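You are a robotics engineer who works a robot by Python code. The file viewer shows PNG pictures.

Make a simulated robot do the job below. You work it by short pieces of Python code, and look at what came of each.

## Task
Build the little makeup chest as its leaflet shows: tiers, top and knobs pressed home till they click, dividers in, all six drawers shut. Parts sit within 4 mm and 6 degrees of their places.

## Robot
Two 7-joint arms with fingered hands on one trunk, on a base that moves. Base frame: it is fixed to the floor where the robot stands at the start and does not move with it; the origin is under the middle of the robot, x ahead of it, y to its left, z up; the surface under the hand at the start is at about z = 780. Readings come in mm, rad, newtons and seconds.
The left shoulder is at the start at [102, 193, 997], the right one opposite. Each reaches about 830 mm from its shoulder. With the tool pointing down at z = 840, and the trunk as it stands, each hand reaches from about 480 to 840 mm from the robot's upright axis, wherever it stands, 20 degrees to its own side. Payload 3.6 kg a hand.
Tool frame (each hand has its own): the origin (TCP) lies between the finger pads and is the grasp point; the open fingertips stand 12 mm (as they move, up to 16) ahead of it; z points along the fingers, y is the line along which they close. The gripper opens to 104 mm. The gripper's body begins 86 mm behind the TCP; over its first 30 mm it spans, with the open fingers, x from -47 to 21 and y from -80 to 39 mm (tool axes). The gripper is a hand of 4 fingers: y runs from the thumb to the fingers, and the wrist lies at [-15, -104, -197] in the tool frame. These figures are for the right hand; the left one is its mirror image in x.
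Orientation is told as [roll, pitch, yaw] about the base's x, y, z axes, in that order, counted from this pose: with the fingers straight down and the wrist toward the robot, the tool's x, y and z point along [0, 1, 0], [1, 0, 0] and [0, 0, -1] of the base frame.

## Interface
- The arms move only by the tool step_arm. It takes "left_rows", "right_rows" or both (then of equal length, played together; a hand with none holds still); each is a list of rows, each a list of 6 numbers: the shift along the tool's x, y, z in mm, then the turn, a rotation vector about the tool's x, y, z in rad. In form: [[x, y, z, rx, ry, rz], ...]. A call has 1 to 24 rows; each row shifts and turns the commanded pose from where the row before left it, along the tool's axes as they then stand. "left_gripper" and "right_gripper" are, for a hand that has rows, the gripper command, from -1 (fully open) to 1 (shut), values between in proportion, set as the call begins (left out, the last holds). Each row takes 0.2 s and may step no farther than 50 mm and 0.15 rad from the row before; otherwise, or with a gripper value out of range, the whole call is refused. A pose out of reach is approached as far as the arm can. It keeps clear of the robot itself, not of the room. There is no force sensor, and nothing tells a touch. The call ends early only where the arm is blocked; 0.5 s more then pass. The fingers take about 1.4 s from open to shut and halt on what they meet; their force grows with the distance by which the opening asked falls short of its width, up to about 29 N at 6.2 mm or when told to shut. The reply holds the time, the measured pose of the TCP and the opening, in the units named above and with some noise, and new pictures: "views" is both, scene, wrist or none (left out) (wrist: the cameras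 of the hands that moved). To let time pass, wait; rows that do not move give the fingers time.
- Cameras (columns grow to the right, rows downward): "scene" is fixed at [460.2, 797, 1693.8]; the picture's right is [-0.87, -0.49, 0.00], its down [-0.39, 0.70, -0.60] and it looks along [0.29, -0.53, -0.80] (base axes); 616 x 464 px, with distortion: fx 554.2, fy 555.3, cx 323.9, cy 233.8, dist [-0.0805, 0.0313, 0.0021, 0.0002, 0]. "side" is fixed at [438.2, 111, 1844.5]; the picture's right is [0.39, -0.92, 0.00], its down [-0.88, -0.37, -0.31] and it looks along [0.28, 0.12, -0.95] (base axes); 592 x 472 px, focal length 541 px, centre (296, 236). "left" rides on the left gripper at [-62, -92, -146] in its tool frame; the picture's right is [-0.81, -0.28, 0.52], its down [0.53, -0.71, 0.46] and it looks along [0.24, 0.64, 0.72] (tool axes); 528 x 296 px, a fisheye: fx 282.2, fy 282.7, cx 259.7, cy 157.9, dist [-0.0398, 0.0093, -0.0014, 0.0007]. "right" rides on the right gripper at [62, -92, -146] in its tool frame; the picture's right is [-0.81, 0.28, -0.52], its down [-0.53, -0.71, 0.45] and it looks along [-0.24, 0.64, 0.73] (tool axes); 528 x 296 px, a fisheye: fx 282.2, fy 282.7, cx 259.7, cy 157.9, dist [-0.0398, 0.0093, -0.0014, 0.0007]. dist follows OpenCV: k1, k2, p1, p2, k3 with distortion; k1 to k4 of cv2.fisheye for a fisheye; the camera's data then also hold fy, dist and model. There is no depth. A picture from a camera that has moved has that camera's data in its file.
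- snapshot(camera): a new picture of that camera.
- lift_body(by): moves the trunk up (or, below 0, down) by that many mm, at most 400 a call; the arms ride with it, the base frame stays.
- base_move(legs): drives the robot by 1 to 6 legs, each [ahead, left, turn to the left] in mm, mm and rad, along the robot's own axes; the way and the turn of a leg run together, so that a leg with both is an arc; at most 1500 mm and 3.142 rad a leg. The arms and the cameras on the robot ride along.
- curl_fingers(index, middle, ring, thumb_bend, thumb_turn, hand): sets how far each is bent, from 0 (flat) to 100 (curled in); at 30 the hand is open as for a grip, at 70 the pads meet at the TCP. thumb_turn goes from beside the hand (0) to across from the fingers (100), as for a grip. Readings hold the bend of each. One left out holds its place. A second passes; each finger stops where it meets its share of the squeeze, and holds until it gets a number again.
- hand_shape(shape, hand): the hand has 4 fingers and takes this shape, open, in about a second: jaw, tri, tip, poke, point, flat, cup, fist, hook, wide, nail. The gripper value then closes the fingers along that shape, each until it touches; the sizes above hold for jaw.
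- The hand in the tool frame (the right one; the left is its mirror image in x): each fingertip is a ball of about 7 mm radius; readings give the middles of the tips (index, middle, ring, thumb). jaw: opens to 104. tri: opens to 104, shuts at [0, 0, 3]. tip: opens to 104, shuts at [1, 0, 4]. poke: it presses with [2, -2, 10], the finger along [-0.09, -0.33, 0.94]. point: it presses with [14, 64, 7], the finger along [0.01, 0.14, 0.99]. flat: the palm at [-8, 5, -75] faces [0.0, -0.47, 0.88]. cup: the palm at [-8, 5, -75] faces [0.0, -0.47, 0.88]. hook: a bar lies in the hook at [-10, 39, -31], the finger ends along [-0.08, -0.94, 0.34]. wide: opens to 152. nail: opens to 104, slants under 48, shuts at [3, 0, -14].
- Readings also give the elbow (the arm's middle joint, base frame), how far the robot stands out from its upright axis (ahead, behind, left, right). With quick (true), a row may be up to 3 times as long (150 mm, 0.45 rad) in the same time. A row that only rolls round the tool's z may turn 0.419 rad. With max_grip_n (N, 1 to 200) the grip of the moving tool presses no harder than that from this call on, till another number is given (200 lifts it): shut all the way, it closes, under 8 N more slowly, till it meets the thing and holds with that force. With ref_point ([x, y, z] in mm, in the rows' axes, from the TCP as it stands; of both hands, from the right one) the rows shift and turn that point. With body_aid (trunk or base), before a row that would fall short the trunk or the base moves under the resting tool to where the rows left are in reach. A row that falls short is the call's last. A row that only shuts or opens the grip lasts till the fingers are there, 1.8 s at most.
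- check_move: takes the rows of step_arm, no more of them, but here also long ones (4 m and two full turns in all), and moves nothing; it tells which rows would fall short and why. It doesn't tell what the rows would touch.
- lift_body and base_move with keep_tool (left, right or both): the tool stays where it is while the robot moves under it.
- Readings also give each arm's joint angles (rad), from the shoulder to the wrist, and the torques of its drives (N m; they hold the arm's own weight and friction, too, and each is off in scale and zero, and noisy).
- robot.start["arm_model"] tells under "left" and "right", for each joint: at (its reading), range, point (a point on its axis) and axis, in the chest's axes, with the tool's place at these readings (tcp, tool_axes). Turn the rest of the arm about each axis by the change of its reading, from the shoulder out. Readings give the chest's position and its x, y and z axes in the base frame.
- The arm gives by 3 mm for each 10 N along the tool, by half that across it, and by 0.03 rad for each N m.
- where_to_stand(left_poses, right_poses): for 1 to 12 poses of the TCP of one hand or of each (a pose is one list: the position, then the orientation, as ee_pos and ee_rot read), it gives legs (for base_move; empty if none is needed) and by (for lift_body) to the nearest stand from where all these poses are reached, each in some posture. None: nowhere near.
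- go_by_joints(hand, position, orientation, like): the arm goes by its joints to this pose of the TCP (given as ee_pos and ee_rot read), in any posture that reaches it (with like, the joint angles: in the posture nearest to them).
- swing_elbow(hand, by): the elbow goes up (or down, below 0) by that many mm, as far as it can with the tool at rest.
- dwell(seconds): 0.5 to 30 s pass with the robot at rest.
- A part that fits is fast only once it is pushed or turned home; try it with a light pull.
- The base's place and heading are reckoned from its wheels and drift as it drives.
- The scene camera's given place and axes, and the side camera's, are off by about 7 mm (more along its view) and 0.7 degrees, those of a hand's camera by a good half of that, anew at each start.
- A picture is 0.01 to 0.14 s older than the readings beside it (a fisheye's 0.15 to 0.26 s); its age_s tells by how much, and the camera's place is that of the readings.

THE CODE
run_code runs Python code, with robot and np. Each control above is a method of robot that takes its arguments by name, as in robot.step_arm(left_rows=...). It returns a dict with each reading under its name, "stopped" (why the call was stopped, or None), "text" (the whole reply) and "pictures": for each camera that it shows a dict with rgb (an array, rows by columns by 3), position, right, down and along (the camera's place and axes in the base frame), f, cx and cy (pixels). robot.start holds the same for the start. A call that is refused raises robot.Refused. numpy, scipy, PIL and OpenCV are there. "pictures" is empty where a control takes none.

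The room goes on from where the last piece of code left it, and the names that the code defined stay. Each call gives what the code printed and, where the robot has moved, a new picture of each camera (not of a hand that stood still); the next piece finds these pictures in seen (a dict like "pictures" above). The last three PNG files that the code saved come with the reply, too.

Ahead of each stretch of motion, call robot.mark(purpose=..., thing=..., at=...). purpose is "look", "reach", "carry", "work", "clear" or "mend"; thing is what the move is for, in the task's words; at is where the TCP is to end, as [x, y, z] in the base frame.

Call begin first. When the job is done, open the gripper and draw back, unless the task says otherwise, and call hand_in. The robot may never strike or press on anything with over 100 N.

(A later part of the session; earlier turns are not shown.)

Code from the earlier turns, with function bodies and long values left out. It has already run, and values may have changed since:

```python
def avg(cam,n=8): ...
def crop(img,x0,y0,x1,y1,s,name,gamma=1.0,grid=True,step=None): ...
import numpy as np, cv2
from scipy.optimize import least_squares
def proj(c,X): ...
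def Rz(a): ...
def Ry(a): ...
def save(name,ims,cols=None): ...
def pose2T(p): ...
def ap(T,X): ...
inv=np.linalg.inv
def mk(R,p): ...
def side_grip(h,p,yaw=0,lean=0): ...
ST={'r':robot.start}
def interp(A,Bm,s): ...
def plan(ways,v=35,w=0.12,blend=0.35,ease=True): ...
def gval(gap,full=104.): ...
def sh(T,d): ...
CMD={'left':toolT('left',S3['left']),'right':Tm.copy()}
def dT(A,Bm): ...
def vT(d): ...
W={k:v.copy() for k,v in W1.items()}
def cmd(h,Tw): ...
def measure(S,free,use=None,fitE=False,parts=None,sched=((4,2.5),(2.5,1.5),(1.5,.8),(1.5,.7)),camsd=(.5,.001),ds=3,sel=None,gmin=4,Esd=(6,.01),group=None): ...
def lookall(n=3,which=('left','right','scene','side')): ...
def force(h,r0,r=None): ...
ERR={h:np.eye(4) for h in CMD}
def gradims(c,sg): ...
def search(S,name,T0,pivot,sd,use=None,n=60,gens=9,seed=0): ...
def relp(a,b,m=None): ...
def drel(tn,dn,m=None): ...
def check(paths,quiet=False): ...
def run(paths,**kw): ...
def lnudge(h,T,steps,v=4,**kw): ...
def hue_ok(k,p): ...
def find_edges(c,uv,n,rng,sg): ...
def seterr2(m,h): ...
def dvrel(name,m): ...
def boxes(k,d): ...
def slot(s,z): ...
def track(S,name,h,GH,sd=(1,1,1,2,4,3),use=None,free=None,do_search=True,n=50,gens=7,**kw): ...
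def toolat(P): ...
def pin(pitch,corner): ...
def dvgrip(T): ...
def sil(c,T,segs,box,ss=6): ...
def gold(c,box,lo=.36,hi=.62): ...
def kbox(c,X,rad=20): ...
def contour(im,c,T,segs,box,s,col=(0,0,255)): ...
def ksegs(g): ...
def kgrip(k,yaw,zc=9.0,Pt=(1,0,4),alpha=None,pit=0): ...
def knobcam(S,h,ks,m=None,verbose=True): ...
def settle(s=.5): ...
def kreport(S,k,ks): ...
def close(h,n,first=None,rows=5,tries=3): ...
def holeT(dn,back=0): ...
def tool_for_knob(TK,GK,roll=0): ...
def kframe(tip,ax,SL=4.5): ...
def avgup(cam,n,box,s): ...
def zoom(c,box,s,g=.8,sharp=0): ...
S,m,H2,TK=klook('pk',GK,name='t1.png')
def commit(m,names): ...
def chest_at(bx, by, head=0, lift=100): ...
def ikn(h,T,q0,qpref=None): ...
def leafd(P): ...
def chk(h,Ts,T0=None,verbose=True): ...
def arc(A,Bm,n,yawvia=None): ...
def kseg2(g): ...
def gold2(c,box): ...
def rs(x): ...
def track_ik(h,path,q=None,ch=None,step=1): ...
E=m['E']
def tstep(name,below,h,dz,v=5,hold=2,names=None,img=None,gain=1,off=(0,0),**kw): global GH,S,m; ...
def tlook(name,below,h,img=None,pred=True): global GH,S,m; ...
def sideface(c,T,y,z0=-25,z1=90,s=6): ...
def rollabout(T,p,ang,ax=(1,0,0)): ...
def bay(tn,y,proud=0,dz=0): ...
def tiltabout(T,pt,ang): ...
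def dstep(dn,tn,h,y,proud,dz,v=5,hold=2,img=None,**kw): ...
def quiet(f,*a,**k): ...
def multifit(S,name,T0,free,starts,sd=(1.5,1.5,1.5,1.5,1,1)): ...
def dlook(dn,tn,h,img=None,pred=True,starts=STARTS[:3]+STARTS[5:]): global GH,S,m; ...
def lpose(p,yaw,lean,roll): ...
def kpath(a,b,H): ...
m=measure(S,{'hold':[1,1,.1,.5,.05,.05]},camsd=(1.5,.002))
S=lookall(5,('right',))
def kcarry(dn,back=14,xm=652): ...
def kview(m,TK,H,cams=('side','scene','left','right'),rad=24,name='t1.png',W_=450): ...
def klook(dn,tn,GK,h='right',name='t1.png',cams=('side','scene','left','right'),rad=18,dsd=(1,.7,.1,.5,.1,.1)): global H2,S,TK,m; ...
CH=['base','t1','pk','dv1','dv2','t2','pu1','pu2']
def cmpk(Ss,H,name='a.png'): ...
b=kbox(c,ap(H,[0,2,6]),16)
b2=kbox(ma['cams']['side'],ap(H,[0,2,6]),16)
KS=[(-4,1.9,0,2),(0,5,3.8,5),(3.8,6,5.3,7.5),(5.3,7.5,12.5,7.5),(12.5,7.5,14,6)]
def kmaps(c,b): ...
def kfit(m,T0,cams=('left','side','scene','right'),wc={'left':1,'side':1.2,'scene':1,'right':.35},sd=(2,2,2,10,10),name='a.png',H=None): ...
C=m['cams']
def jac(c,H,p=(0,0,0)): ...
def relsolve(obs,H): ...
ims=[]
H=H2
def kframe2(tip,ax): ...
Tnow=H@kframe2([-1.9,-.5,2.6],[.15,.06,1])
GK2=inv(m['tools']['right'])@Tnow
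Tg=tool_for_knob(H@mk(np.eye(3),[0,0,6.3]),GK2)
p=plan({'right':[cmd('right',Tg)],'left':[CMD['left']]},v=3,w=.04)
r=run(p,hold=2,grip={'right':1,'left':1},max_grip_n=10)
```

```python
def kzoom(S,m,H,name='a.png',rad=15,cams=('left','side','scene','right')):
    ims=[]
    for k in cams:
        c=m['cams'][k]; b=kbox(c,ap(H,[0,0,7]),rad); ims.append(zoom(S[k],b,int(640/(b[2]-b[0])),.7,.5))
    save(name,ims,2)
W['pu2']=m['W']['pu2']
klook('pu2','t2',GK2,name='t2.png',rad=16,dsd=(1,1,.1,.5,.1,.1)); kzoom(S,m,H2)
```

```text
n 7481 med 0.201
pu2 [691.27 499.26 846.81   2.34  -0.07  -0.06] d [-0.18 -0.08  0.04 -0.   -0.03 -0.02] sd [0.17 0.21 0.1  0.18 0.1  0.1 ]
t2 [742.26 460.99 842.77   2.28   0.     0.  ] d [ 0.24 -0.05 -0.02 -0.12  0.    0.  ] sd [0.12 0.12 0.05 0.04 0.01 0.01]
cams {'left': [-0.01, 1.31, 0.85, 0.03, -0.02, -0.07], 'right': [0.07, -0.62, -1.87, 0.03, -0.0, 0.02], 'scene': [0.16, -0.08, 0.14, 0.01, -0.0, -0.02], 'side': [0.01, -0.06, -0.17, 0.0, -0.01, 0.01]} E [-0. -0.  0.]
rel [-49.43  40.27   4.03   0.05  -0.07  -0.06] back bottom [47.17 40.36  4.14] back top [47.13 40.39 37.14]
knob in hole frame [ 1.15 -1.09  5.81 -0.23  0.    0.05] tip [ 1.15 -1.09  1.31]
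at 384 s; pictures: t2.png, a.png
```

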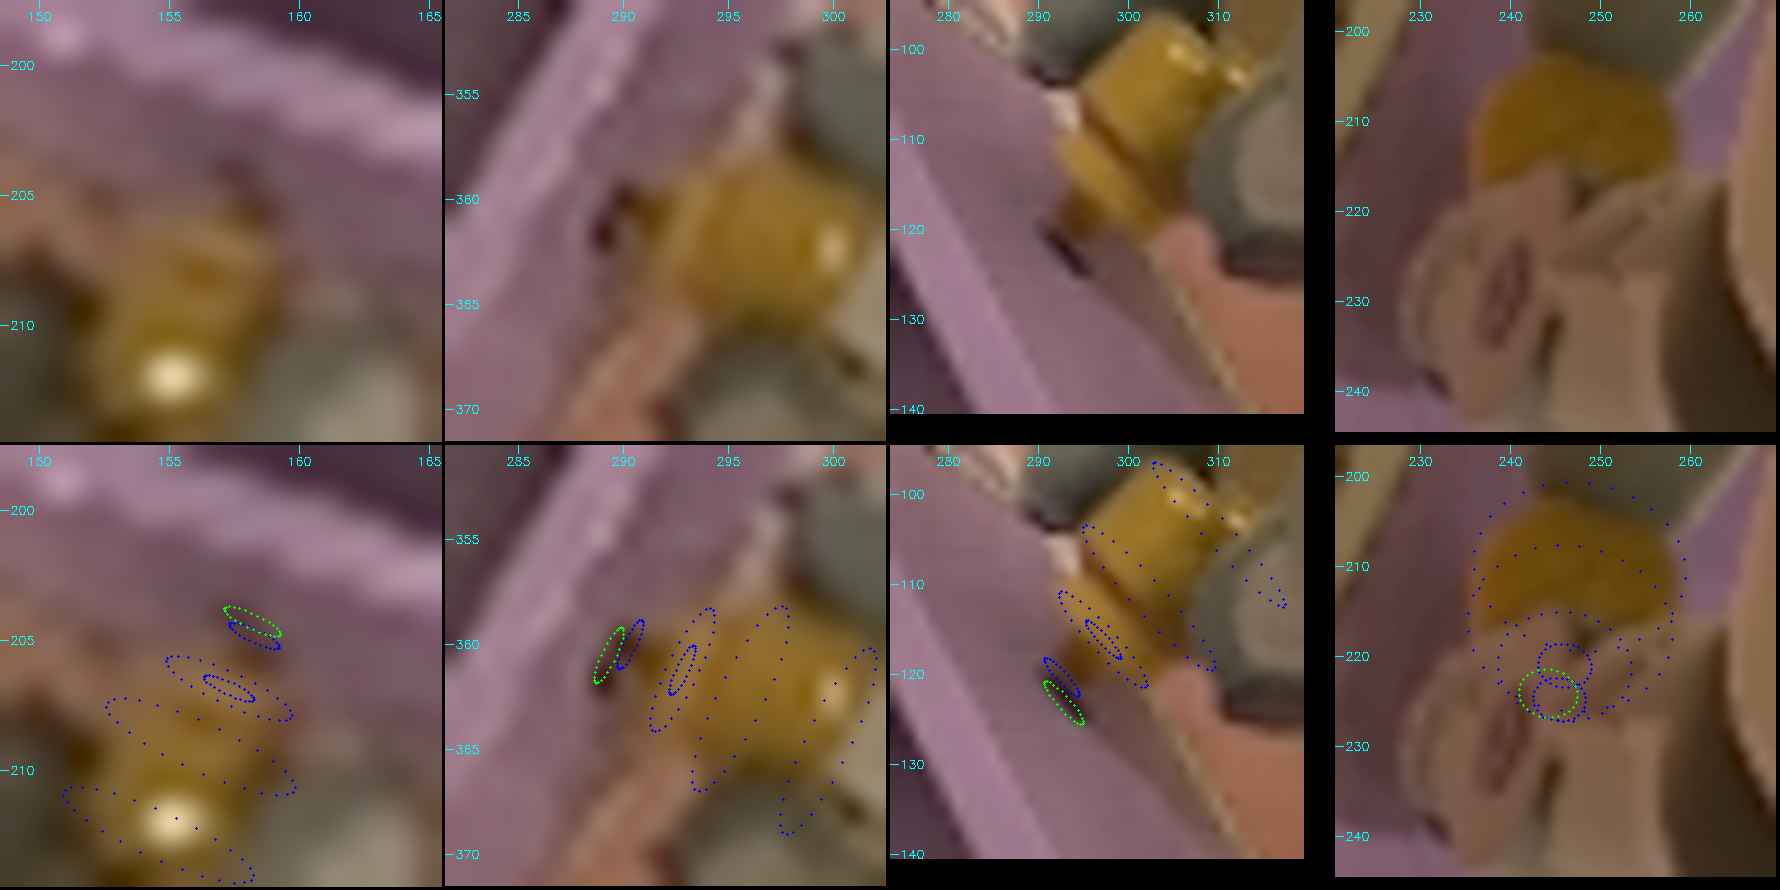

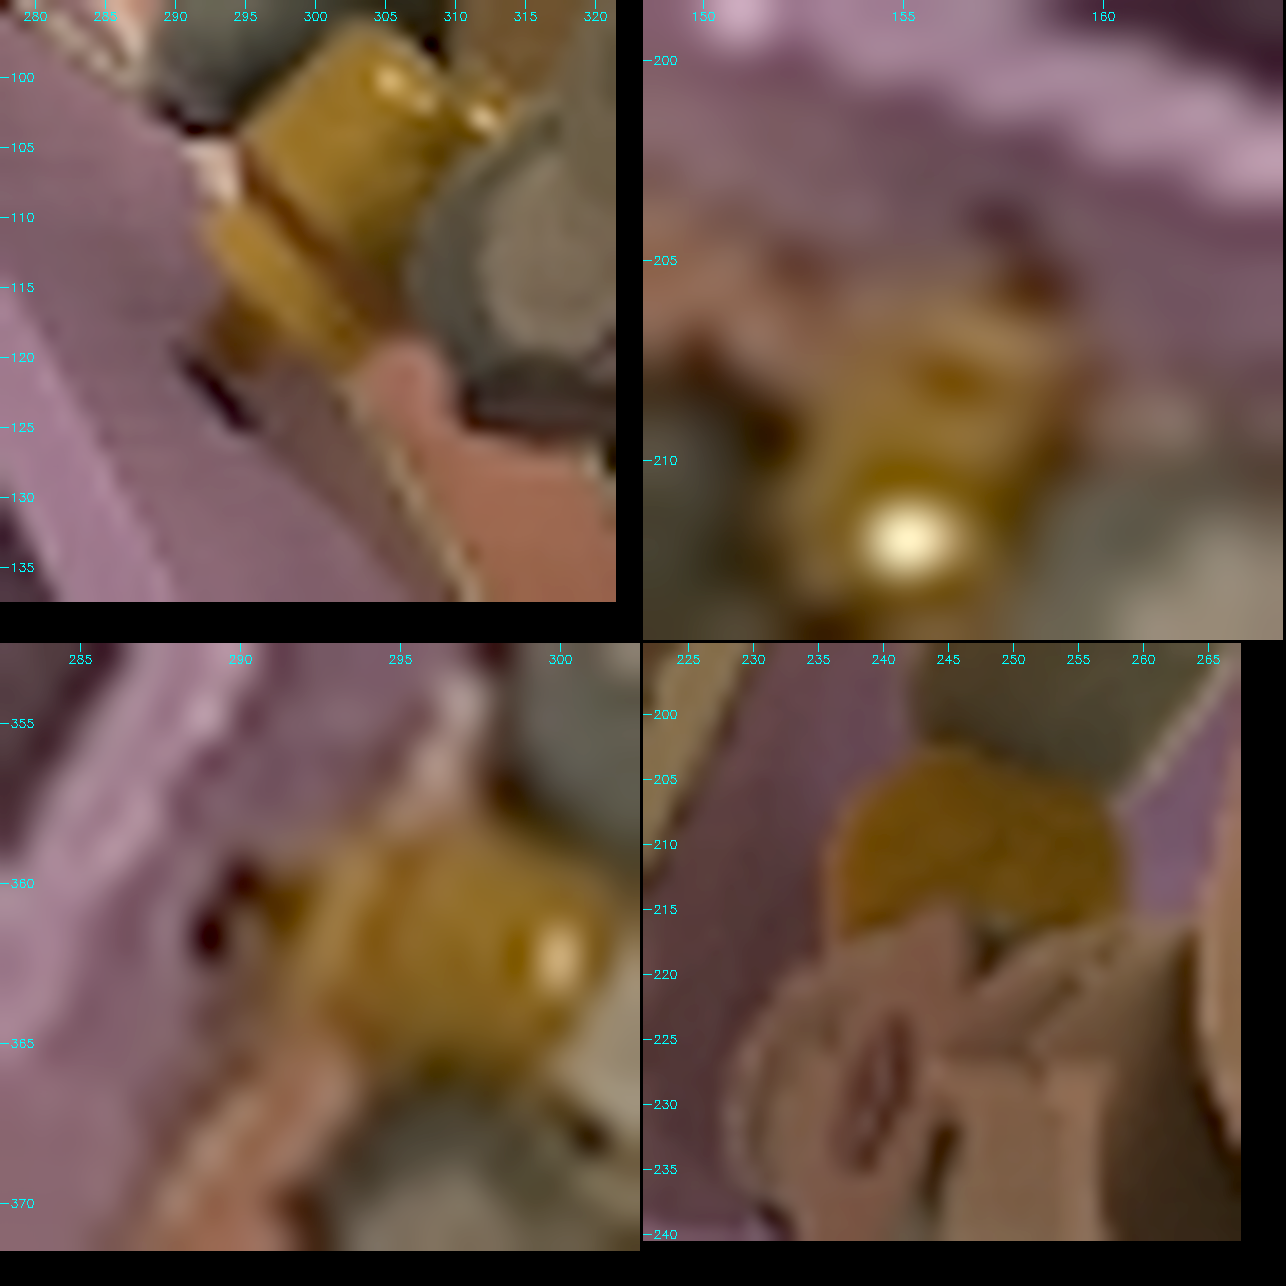

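```python
H=H2; r0=ST['r']
r=lnudge('right',H,[[-.8,1.0,-.3],[-.8,1.0,-3.6]],v=1.2,hold=1); print(force('right',r0),r['right_fingertips'])
S=lookall(3); kzoom(S,m,H,'t1.png')
```

```text
t387.7 right pos [675.2 502.4 867.7] err [0.88 1.25 0.88] [-0.31  0.35 -0.13] gap 9.7 q [1.98, 0.55, -1.83, 2.11, 0.02, -0.72, 0.2] elb [513.2, 89.4, 1040.3]
[ 0.3  -1.31 -0.75] [[0.9, 9.5, 4.5], [-8.9, -2.2, -58.9], [-24.6, -4.4, -66.5], [0.9, -14.0, 3.2]]
at 394 s; pictures: scene, side, t1.png
```

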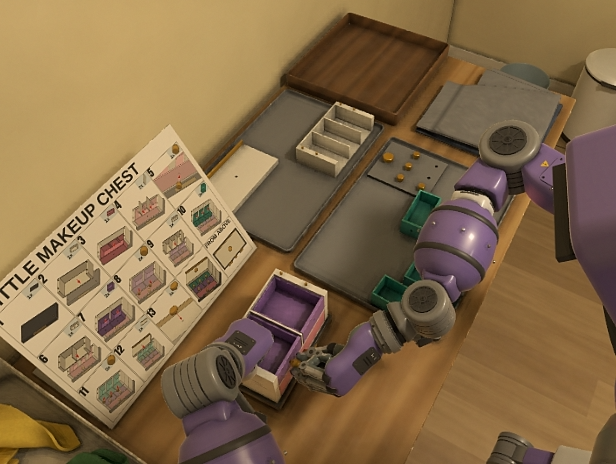

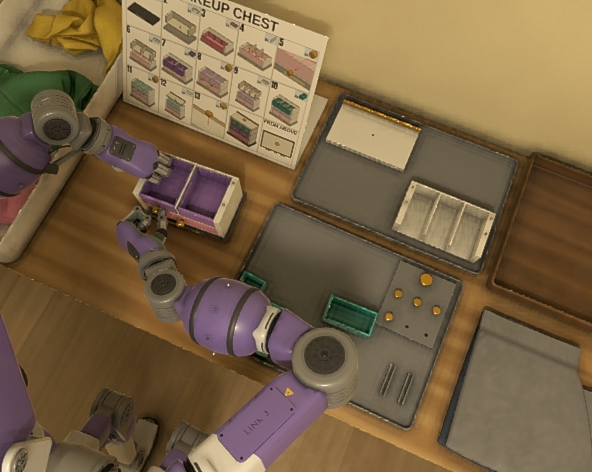

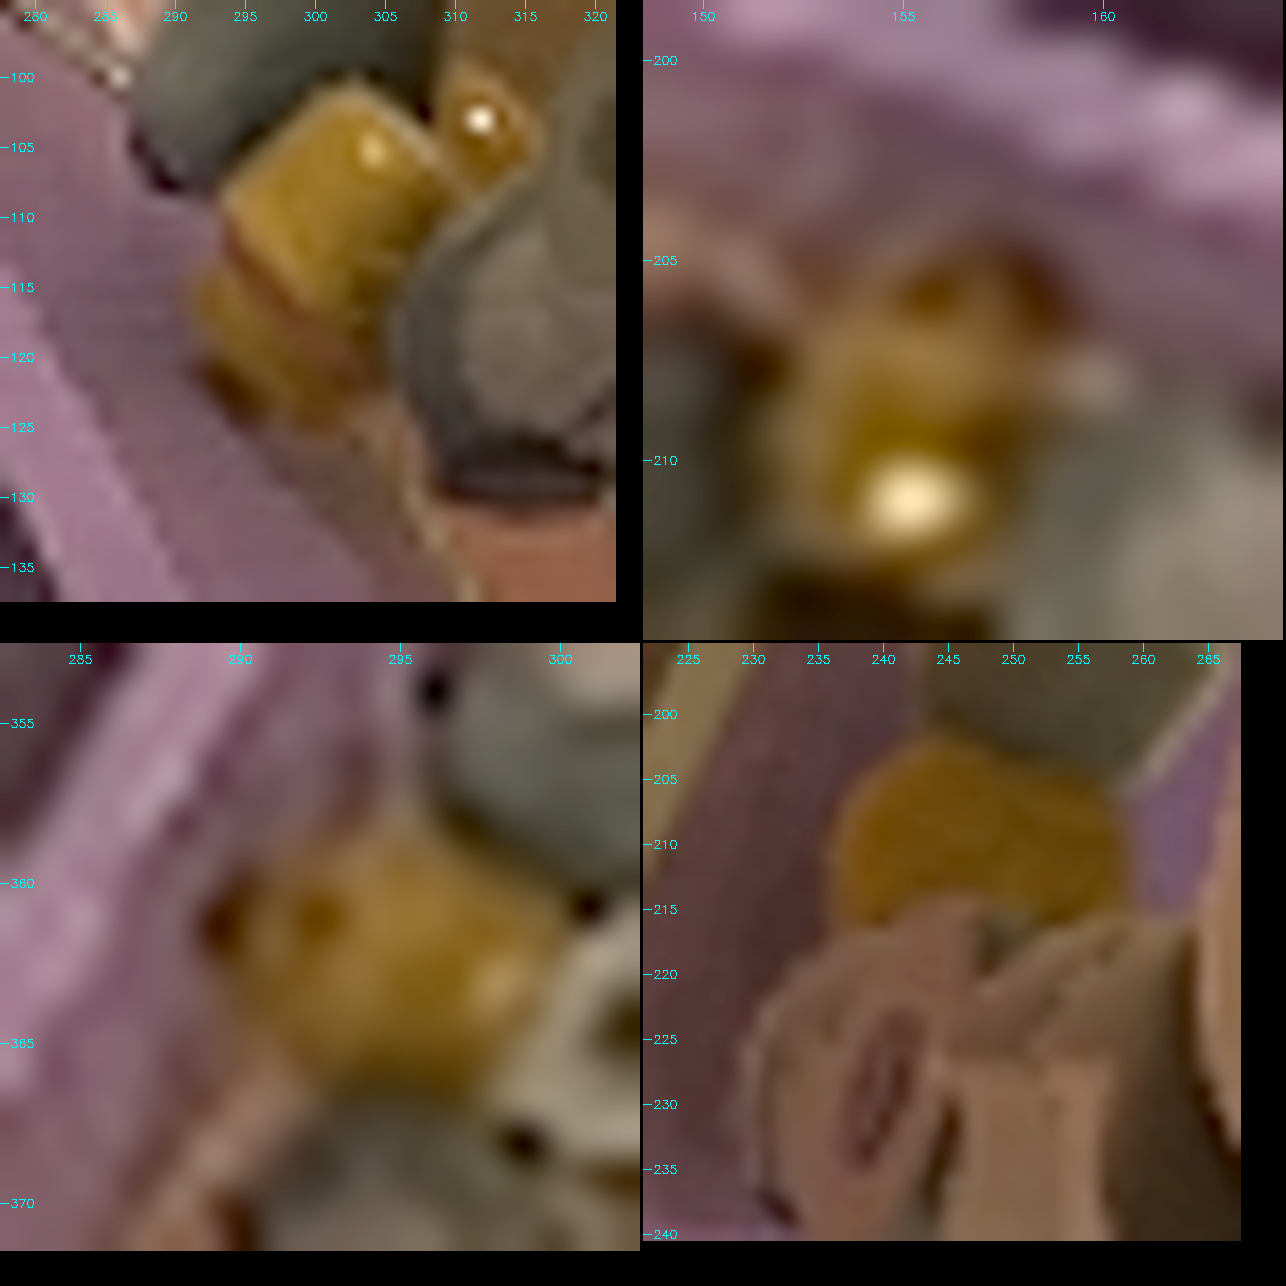

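```python
r=lnudge('right',H,[[0,0,-3.5]],v=1.5,show=False); print(force('right',r0),r['right_fingertips'][0],r['right_fingertips'][3])
Rseat=CMD['right'].copy(); Lseat=CMD['left'].copy(); Hd=lambda d:inv(E)[:3,:3]@H[:3,:3]@np.array(d,float)
for a,l in((4,0),(8,2.5),(12,5)):
    p=plan({'right':[sh(Rseat,Hd([0,0,-a]))],'left':[sh(Lseat,Hd([-l*.6,0,l]))]},v=1.5,ease=False)
    r=run(p,hold=1,show=False,grip={'right':1,'left':1},max_grip_n=19)
    print(a,force('right',r0),force('left',r0),r['right_ee_pos'],r['right_fingertips'][0],r['right_fingertips'][3])
S=lookall(2); kzoom(S,m,H,'t2.png')
```

```text
[ 1.51 -1.77  0.37] [0.9, 9.5, 4.5] [0.9, -14.0, 3.2]
4 [ 9.08  2.45 -0.72] [-1.72 -0.23  1.02] [677.7, 502.4, 867.5] [2.0, 10.0, 4.0] [1.0, -12.0, 2.3]
8 [16.54  5.02 -2.81] [-7.87  1.54  0.45] [678.0, 502.4, 867.6] [2.0, 10.0, 4.0] [1.0, -12.0, 2.3]
12 [24.03  8.68 -6.03] [-12.01   0.89  -1.41] [678.7, 502.9, 868.8] [2.0, 10.0, 4.0] [1.3, -11.6, 2.3]
at 406 s; pictures: scene, right, side, t2.png
```

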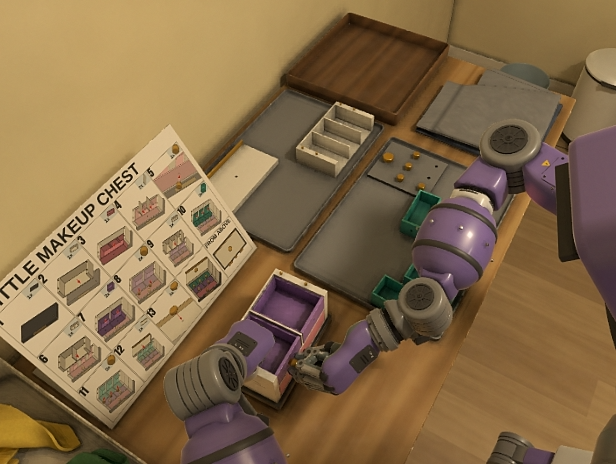

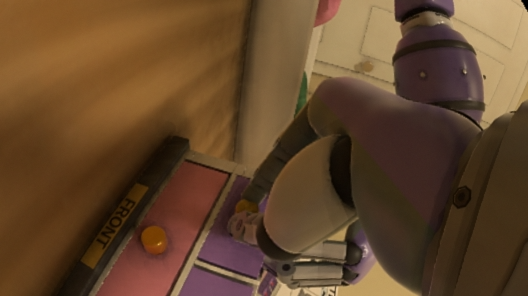

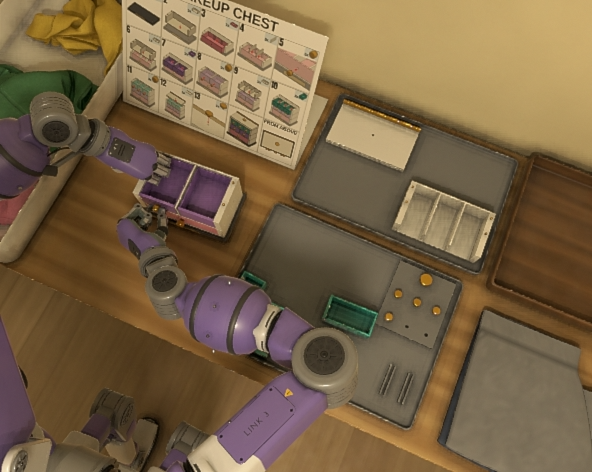

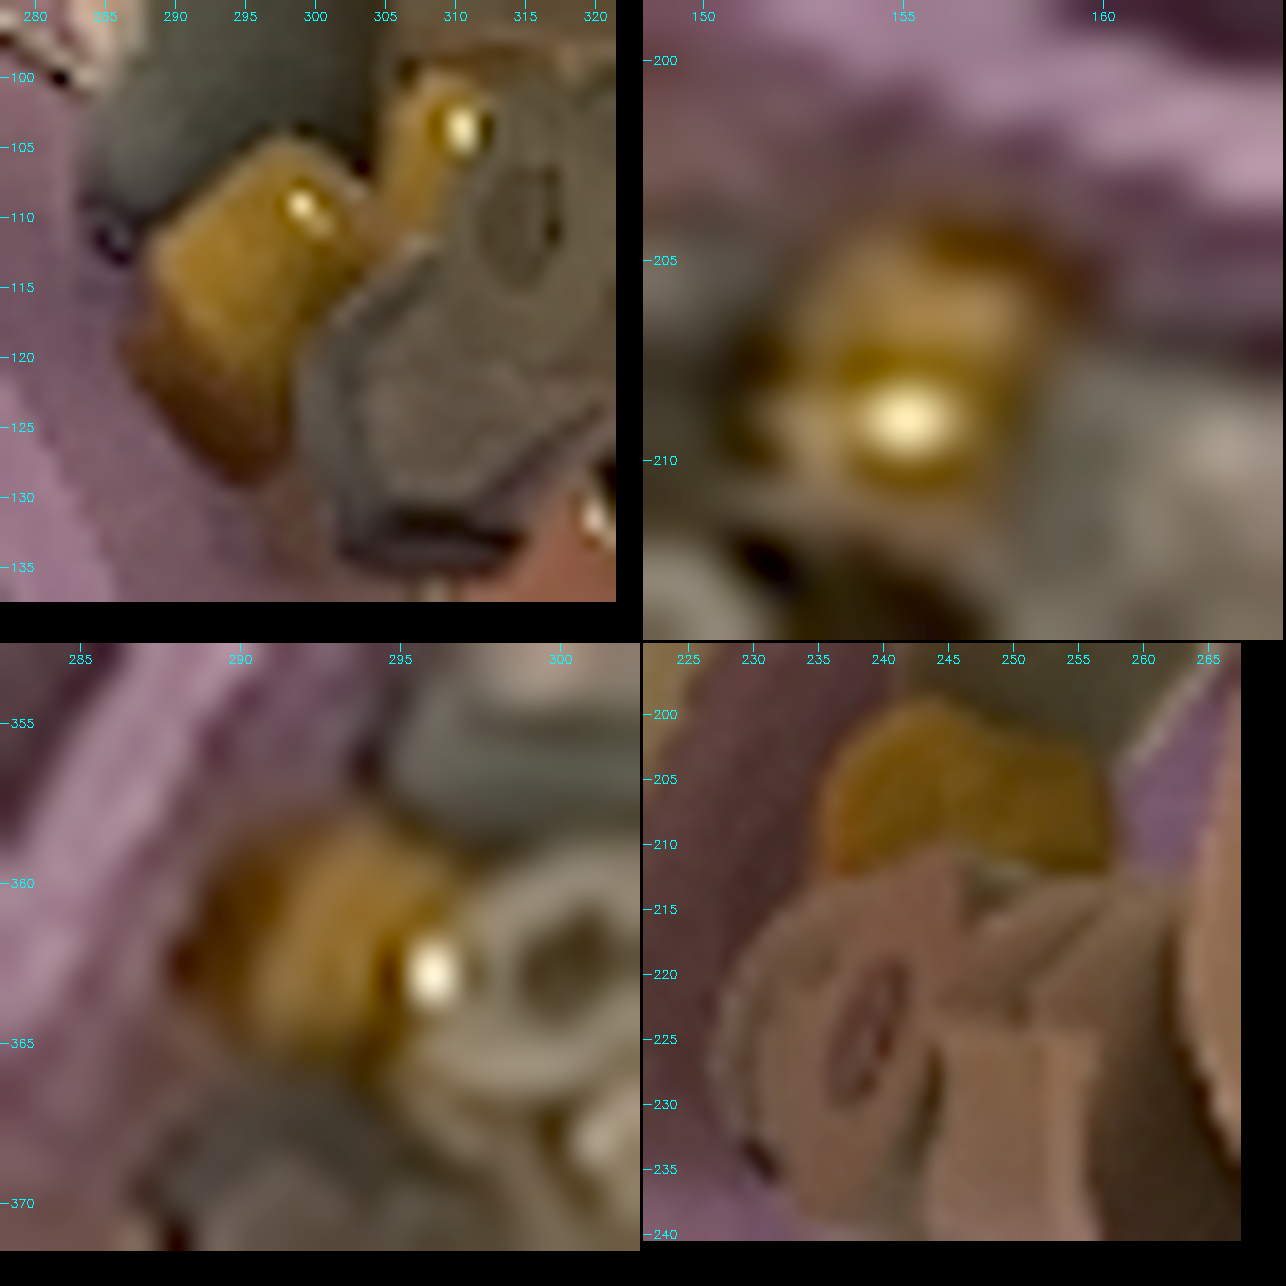

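```python
r=run(plan({'right':[sh(Rseat,Hd([0,0,-1]))],'left':[Lseat]},v=4,ease=False),show=False); print(force('right',r0),force('left',r0))
r=run({'right':[CMD['right']],'left':[Lseat]},show=False,grip={'right':1,'left':1},max_grip_n=11); print(force('right',r0),r['right_ee_pos'])
Sa=lookall(1)
robot.mark(purpose='work',thing='light pull on the knob with its drawer held',at=list(sh(Rseat,[-5,0,0])[:3,3]))
r=run(plan({'right':[sh(Rseat,Hd([0,0,4.5]))]},v=1.5,ease=False),hold=2); print(force('right',r0),force('left',r0),r['right_fingertips'][0],r['right_fingertips'][3])
Sb=lookall(2)
save('a.png',[zoom(x['left'],b,14,.7,.5) for x in(Sa,Sb)]+[zoom(x['side'],b2,30,.7,.5) for x in(Sa,Sb)],2)
```

```text
[ 2.09 -0.72  0.4 ] [-0.5  -0.05 -0.09]
[ 3.36 -0.49  0.86] [677.7, 503.0, 868.8]
t414.4 right pos [676.3 501.2 867.9] err [2.97 0.09 1.08] [-0.35  0.28 -0.3 ] gap 7.8 q [1.98, 0.55, -1.82, 2.11, 0.02, -0.72, 0.19] elb [513.1, 88.5, 1040.7]
[-5.3  -4.06 -0.17] [ 1.49  2.03 -0.98] [0.7, 11.2, 4.9] [1.1, -12.7, 2.0]
at 419 s; pictures: scene, side, a.png
```

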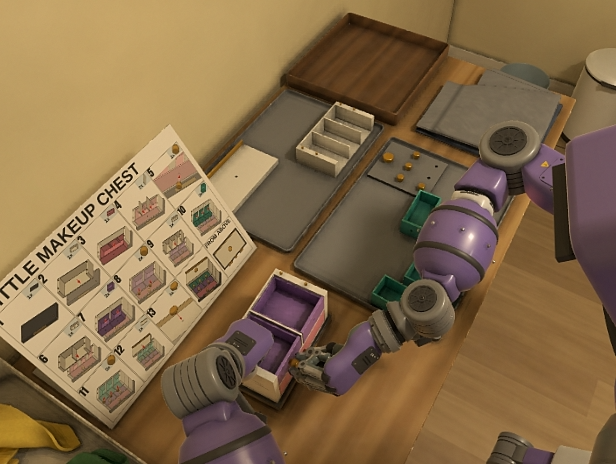

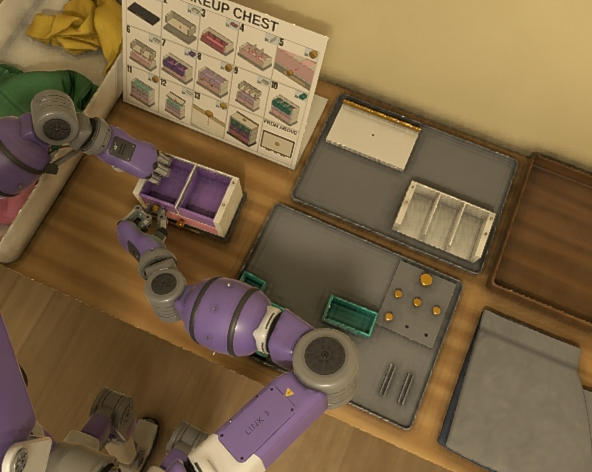

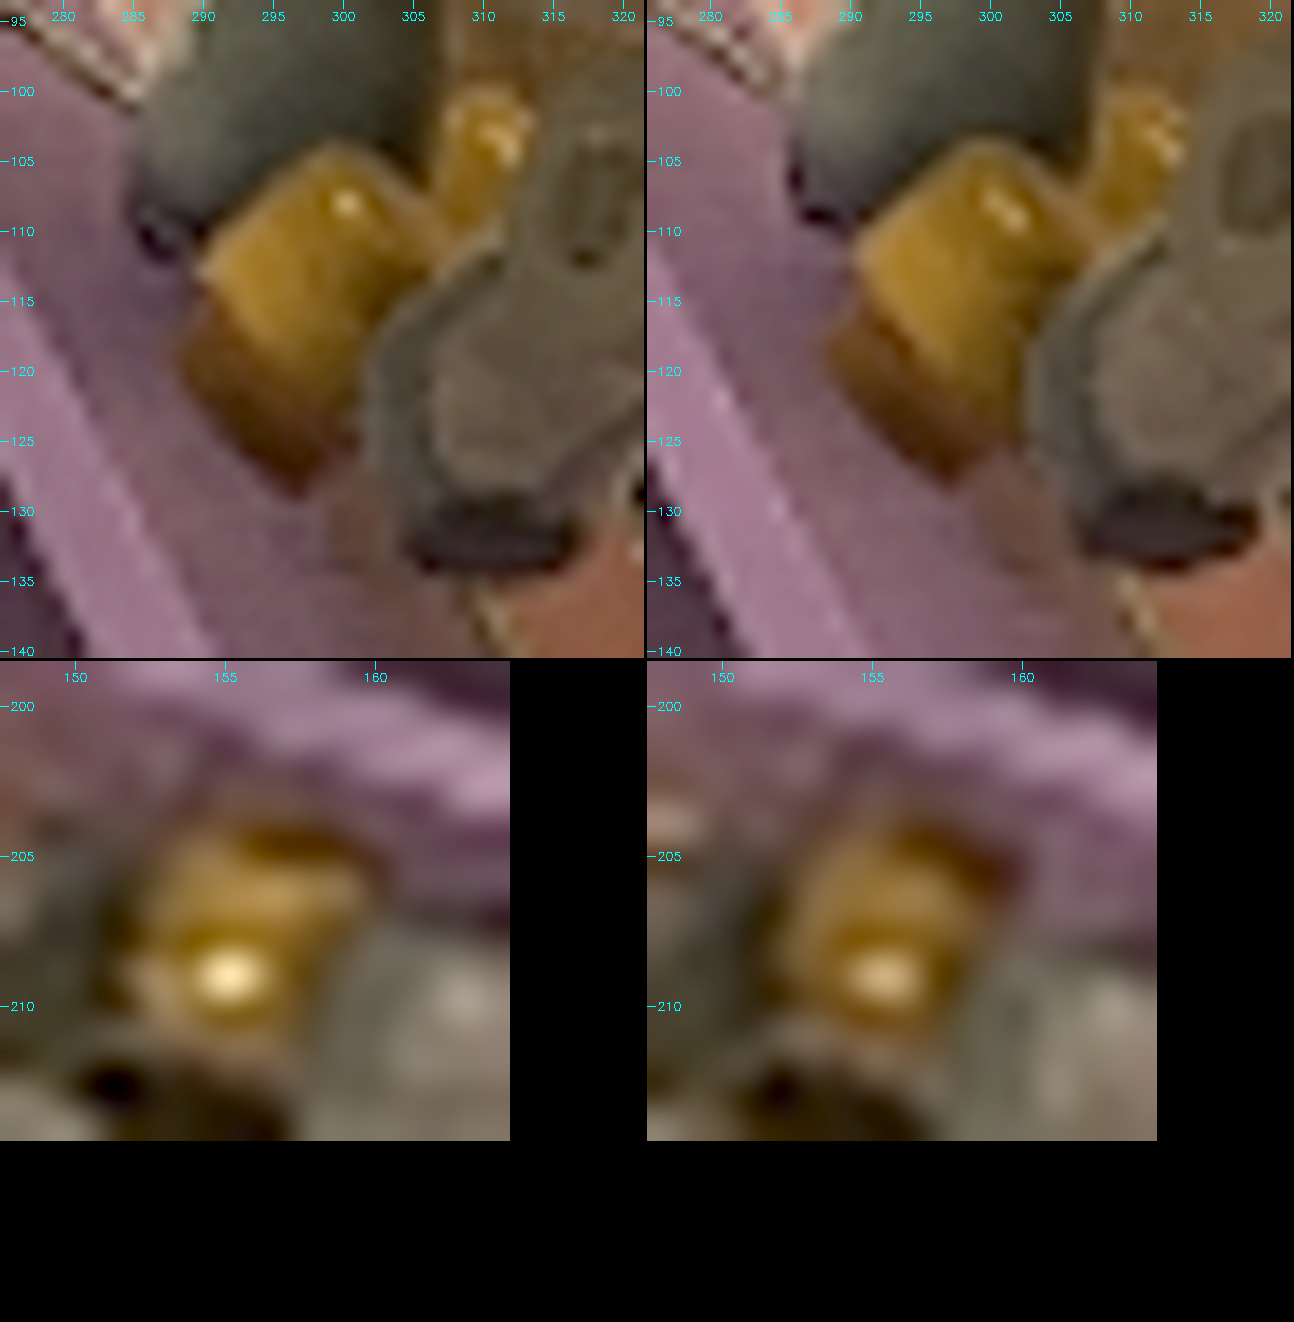

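```python
S=lookall(3); m=measure(S,{'pu2':[1,1,.1,.5,.1,.1],'t2':[2,2,.05,1,.01,.01]},camsd=(1.5,.002),group={'t2':['base','t1','pk','dv1','dv2','pu1']}); drel('t2','pu2',m); commit(m,CH); seterr2(m,'left'); seterr2(m,'right')
print(ERR['right'][:3,3],ERR['left'][:3,3])
```

```text
n 7311 med 0.2
pu2 [691.06 499.09 846.78   2.51  -0.05  -0.05] d [-0.39 -0.25  0.02  0.17 -0.02 -0.01] sd [0.18 0.2  0.09 0.18 0.1  0.1 ]
t2 [742.4  460.94 842.78   2.33   0.     0.  ] d [ 0.38 -0.09 -0.02 -0.08  0.    0.  ] sd [0.13 0.12 0.05 0.05 0.01 0.01]
cams {'left': [0.58, 0.8, -0.64, 0.07, 0.07, -0.1], 'right': [-0.15, -0.34, 1.53, 0.08, 0.04, -0.02], 'scene': [0.18, -0.09, 0.14, 0.01, -0.0, -0.02], 'side': [0.01, -0.06, -0.15, 0.0, -0.01, 0.02]} E [0. 0. 0.]
rel [-49.75  40.2    4.     0.19  -0.06  -0.05] back bottom [46.85 40.51  4.1 ] back top [46.82 40.54 37.1 ]
[-2.08  0.76  4.2 ] [-0.32  0.2   1.75]
at 426 s; pictures: none, as the robot has not moved
```

```python
T2_=pose2T(W['t2']); T2d=lambda d:inv(E)[:3,:3]@T2_[:3,:3]@np.array(d,float)
robot.mark(purpose='clear',thing='small knob on the left purple drawer',at=list(sh(Rseat,[-18,0,0])[:3,3]))
r=run(plan({'right':[sh(Rseat,Hd([0,0,-.5]))]},v=3,ease=False),show=False)
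r=run({'right':[CMD['right']]*3,'left':[CMD['left']]*3},grip={'right':gval(28),'left':gval(36)},max_grip_n=200)
assert r['right_finger_gap']>23 and r['left_finger_gap']>30
Rpk=sh(Rseat,T2d([-1.0,-41.8,-43.5])); Rpk=mk(Ry(np.radians(7))@Rpk[:3,:3],Rpk[:3,3]+[0,0,.5])
Lg=T2_@side_grip('left',[8,0,28],0,15); Lc=cmd('left',Lg)
robot.mark(purpose='mend',thing='small knob on the pink drawer: press it as hard as the second needed',at=list(Rpk[:3,3]))
p=plan({'right':[sh(Rseat,T2d([-20,0,0])),sh(Rpk,T2d([-20,0,0])),Rpk],'left':[sh(CMD['left'],[0,0,43]),sh(Lc,[0,0,43]),Lc]},v=[12,22,10],w=.06,blend=.3)
for T in p['left']: print(ap(inv(T2_)@E@T@ERR['left'],np.array(ST['r']['left_fingertips'])[[0,3]]).round().tolist(),end=' ')
print(track_ik('left',p['left'])[-1])
r=run(p,hold=2)
```

```text
t430.8 right pos [674.9 503.1 866.1] err [-3.42  1.76 -0.72] [-0.18  0.6  -0.24] gap 28.6 q [1.99, 0.54, -1.84, 2.1, 0.02, -0.72, 0.21] elb [515.4, 91.0, 1043.2]
t430.8 left pos [742.2 545.7 871.2] err [ 2.64 -1.31 -1.54] [ 0.13 -0.35 -0.1 ] gap 36.0 q [1.62, 0.65, -0.83, 1.51, 1.5, -1.36, -0.96] elb [468.8, 784.6, 980.4]
[[-5.0, 57.0, 30.0], [1.0, 108.0, 32.0]] [[-5.0, 57.0, 41.0], [1.0, 108.0, 44.0]] [[-5.0, 57.0, 53.0], [1.0, 108.0, 55.0]] [[-4.0, 53.0, 62.0], [2.0, 104.0, 65.0]] [[-3.0, 39.0, 66.0], [3.0, 90.0, 68.0]] [[-1.0, 18.0, 66.0], [5.0, 69.0, 69.0]] [[1.0, -3.0, 66.0], [7.0, 48.0, 68.0]] [[2.0, -18.0, 63.0], [9.0, 33.0, 66.0]] [[3.0, -25.0, 56.0], [9.0, 27.0, 59.0]] [[3.0, -25.0, 47.0], [9.0, 27.0, 49.0]] [[3.0, -25.0, 37.0], [9.0, 27.0, 40.0]] [[3.0, -25.0, 27.0], [9.0, 27.0, 30.0]] [[3.0, -25.0, 23.0], [9.0, 26.0, 25.0]] ([1.66, 0.5, -0.91, 1.5, 1.38, -1.29, -0.83], np.float64(0.0), [494.0, 741.0, 980.0], 74)
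t433.8 right pos [678.2 459.9 823.2] err [-0.54  0.38 -0.62] [-0.39  0.44 -0.23] gap 28.0 q [1.96, 0.66, -1.88, 2.07, 0.05, -0.55, 0.22] elb [496.5, 59.1, 1038.3]
t433.8 left pos [751.7 464.2 871.9] err [ 0.89 -1.44 -0.65] [0.32 0.02 0.04] gap 36.0 q [1.67, 0.49, -0.91, 1.49, 1.37, -1.29, -0.83] elb [496.2, 741.3, 978.2]
at 434 s; pictures: scene, right, left, side
```

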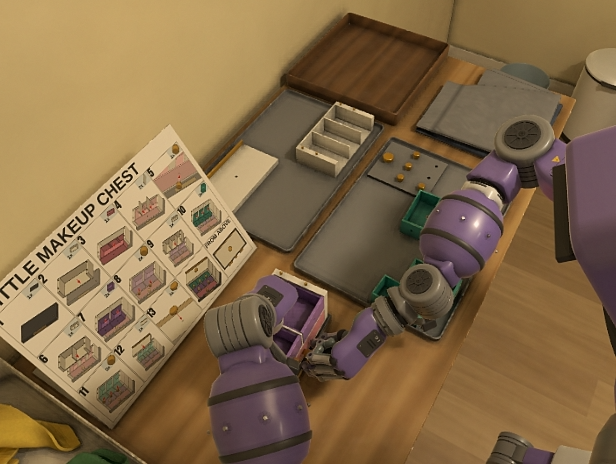

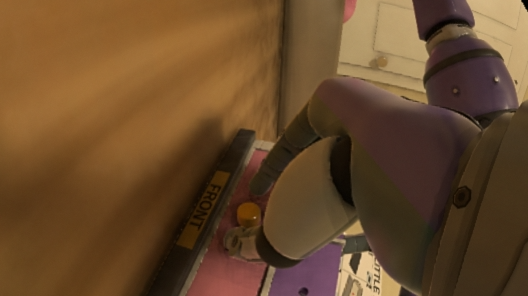

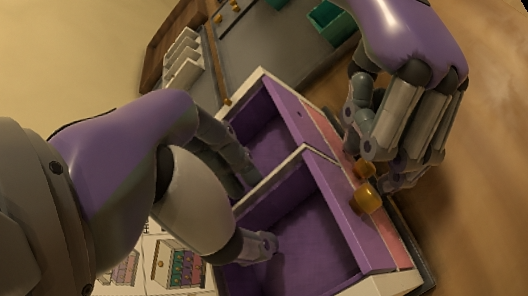

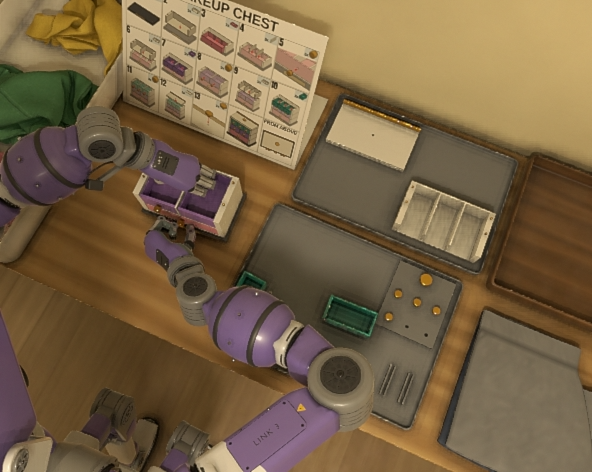

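```python
S=lookall(5); m=measure(S,{'pu2':[1,1,.1,.5,.1,.1],'pu1':[1,1,.1,.5,.1,.1],'pk':[1,1,.1,.5,.1,.1],'t2':[.5,.5,.05,.3,.01,.01]},camsd=(1.5,.002),group={'t2':['base','t1']}); drel('t2','pu2',m); drel('t2','pu1',m); drel('t1','pk',m); commit(m,CH)
Hp=pose2T(W['t1'])@mk(np.array([[0,0,-1.],[0,1,0],[1,0,0]]),[-49.6,drel('t1','pk')[1,3],22.8])
print(ap(inv(Hp)@m['tools']['right'],np.array(ST['r']['right_fingertips'])[[0,3]])); print(ap(inv(pose2T(W['t2']))@m['tools']['left'],ST['r']['left_fingertips']))
kzoom(S,m,Hp,'t1.png',rad=25)
```

```text
n 6432 med 0.197
pu2 [690.68 499.82 846.77   3.25  -0.04  -0.05] d [-0.38  0.73 -0.01  0.73  0.01 -0.01] sd [0.17 0.23 0.1  0.18 0.09 0.1 ]
pu1 [694.55 417.29 846.69   2.49  -0.04   0.  ] d [-0.07 -0.39  0.01  0.17 -0.05 -0.  ] sd [0.15 0.24 0.1  0.18 0.09 0.1 ]
pk [691.99 457.5  803.58   1.71   0.54  -0.11] d [-0.02  0.08 -0.02 -0.5   0.02 -0.01] sd [0.16 0.26 0.09 0.1  0.1  0.09]
t2 [742.63 460.91 842.77   2.45   0.     0.  ] d [ 0.23 -0.03 -0.    0.12  0.   -0.  ] sd [0.13 0.13 0.05 0.05 0.01 0.01]
cams {'left': [0.92, 0.98, -0.69, 0.09, -0.03, -0.1], 'right': [-0.94, 0.02, 0.32, -0.02, 0.04, 0.07], 'scene': [0.12, -0.06, 0.03, 0.01, 0.0, -0.02], 'side': [0.04, -0.04, -0.09, 0.0, -0.0, 0.0]} E [-0.  0. -0.]
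rel [-50.24  41.09   3.99   0.8   -0.04  -0.06] back bottom [46.35 42.43  4.06] back top [46.32 42.47 37.06]
rel [-49.9  -41.53   3.92   0.05  -0.05  -0.  ] back bottom [ 46.7  -41.45   4.  ] back top [ 46.68 -41.45  37.  ]
rel [-50.34  -1.33   4.22  -0.67   0.54  -0.12] back bottom [46.25 -2.45  3.32] back top [46.56 -2.39 36.32]
rel [-50.34  -1.33   4.22  -0.67   0.54  -0.12] back bottom [46.25 -2.45  3.32] back top [46.56 -2.39 36.32]
[[ -0.64  21.49  14.57]
 [ -1.46 -21.58  10.77]]
[[  3.83 -25.41  22.55]
 [ 19.85 -25.41  26.53]
 [ 34.54 -26.32  33.98]
 [  9.87  25.79  25.16]]
at 434 s; pictures: t1.png
```

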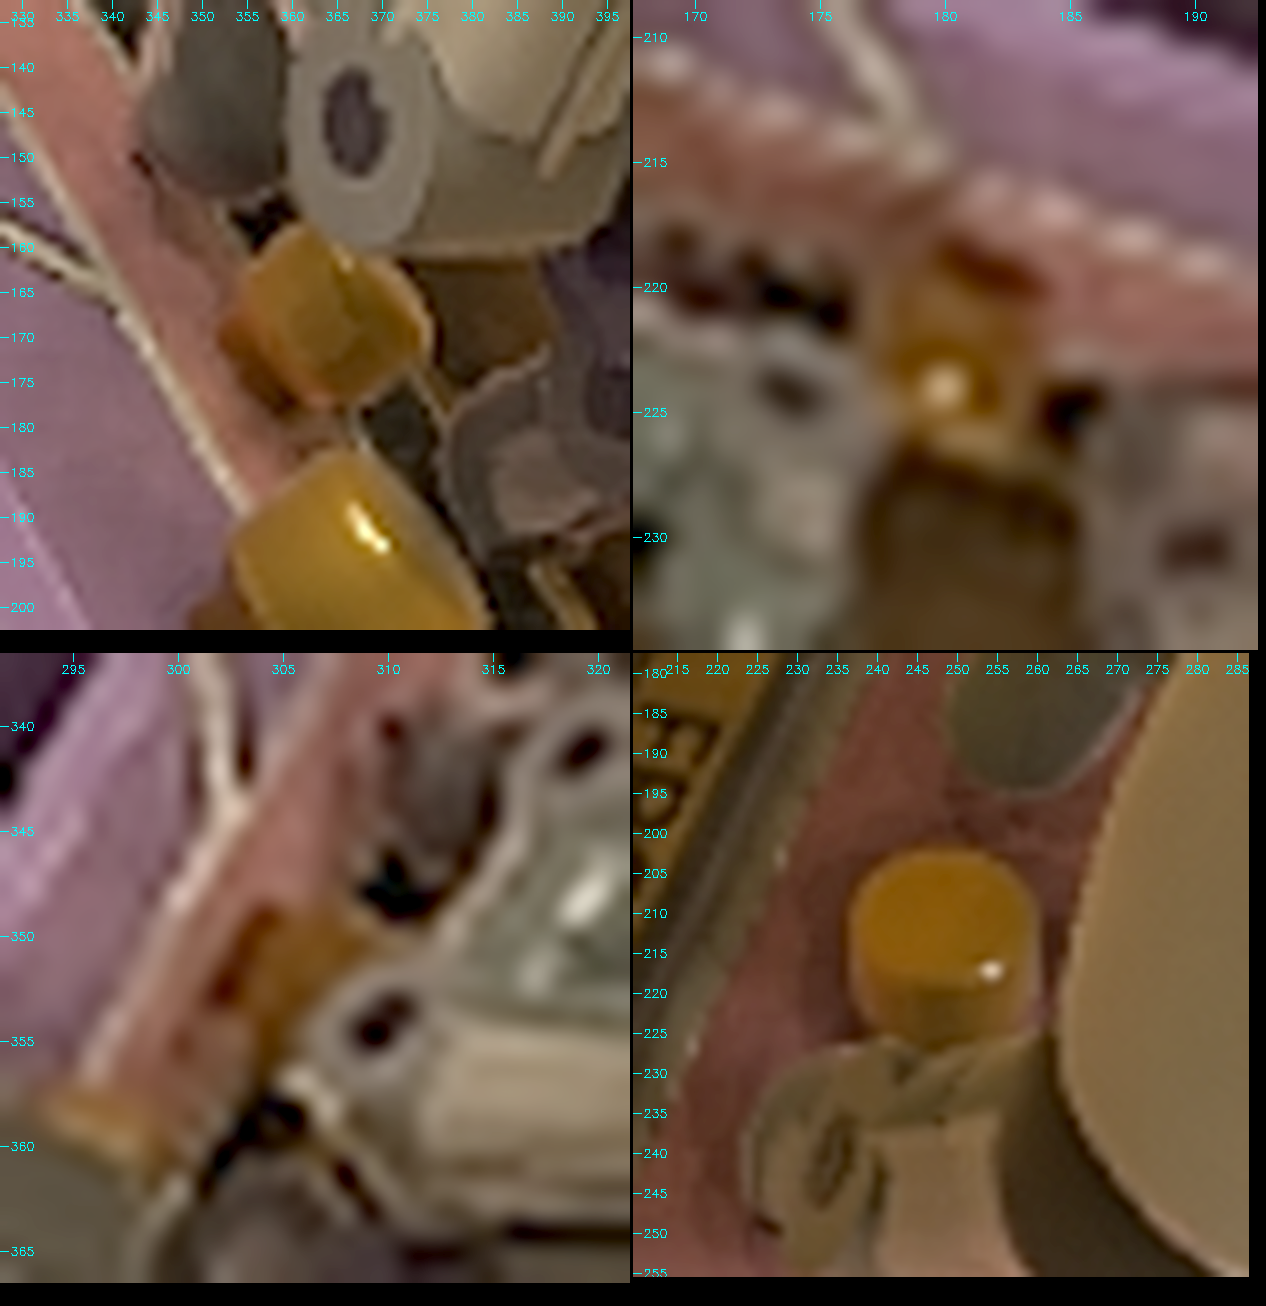

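```python
H=Hp; Hd=lambda d:inv(E)[:3,:3]@H[:3,:3]@np.array(d,float)
Rn=sh(mk(Rz(np.radians(-3))@CMD['right'][:3,:3],CMD['right'][:3,3]),Hd([.8,0,-2]))
r=run({'right':[interp(CMD['right'],Rn,.5),Rn],'left':[CMD['left']]*2},grip={'right':gval(22),'left':gval(22)},show=False); r0=r
r=run({'right':[Rn]*3,'left':[CMD['left']]*3},grip={'right':1,'left':1},max_grip_n=19); print(r['right_fingertips'][0],r['right_fingertips'][3],force('right',r0),force('left',r0))
assert 6<r['right_finger_gap']<14
Rseat=CMD['right'].copy(); Lseat=CMD['left'].copy()
def kpress(steps=((7,1.5),(13,5)),gn=19):
    for a,l in steps:
        p=plan({'right':[sh(Rseat,Hd([0,0,-a]))],'left':[sh(Lseat,Hd([-l*.8,0,l]))]},v=2,ease=False)
        r=run(p,hold=1,show=False,grip={'right':1,'left':1},max_grip_n=gn)
        print(a,force('right',r0),force('left',r0),r['right_ee_pos'],r['right_fingertips'][0],r['right_fingertips'][3])
kpress()
Sa=lookall(1); kzoom(Sa,m,H,'t2.png',rad=22)
```

```text
t440.2 right pos [681.  460.1 824.7] err [0.26 0.49 0.08] [-0.44  0.57 -0.04] gap 0.0 q [1.95, 0.64, -1.87, 2.08, 0.05, -0.62, 0.24] elb [494.9, 60.7, 1035.4]
t440.2 left pos [753.1 465.2 871.9] err [ 2.29 -0.44 -0.65] [ 0.31  0.08 -0.08] gap 9.0 q [1.68, 0.49, -0.91, 1.49, 1.38, -1.29, -0.84] elb [497.4, 739.6, 981.6]
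[3.6, -10.2, -1.0] [-5.8, 3.3, -0.9] [-1.19  1.97 -1.28] [-1.2  -2.46 -0.45]
Traceback (most recent call last):
  File "code175", line 5, in <module>
    assert 6<r['right_finger_gap']<14
           ^^^^^^^^^^^^^^^^^^^^^^^^^^
AssertionError
at 441 s; pictures: scene, right, left, side
```

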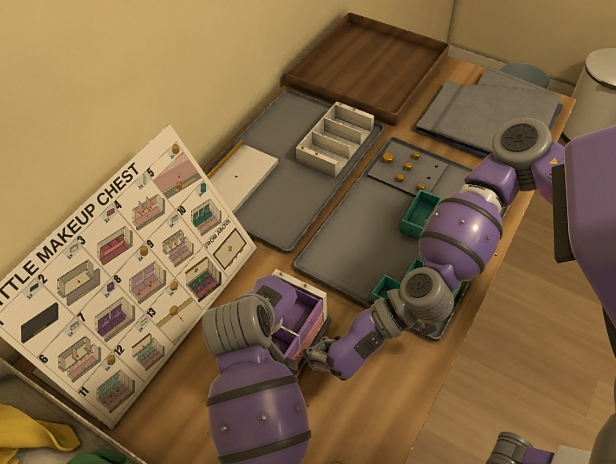

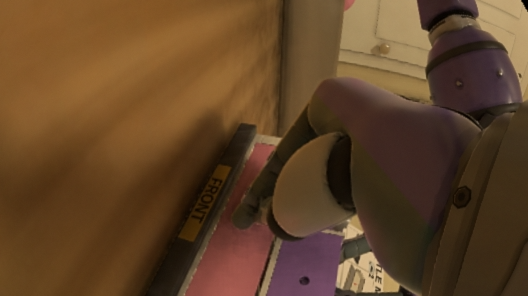

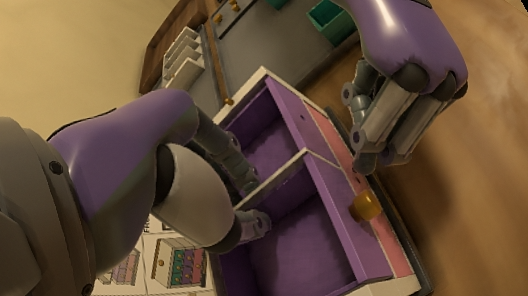

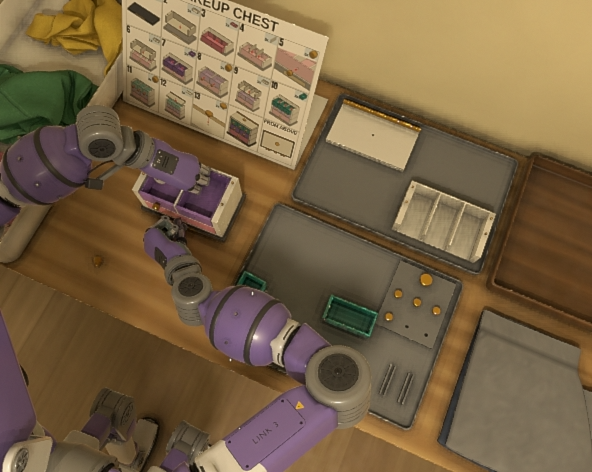

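```python
ims=[]
for i in range(4):
    rr_=robot.snapshot(camera='side'); c=rr_['pictures']['side']; print(rr_['text'][:60]); ims.append(crop(c,50,215,150,315,4,None,.8))
S=lookall(4)
ims.append(crop(S['scene'],280,330,460,464,3,None,.8))
save('a.png',ims,3)
```

```text
taken
taken
taken
taken
at 452 s; pictures: a.png
```

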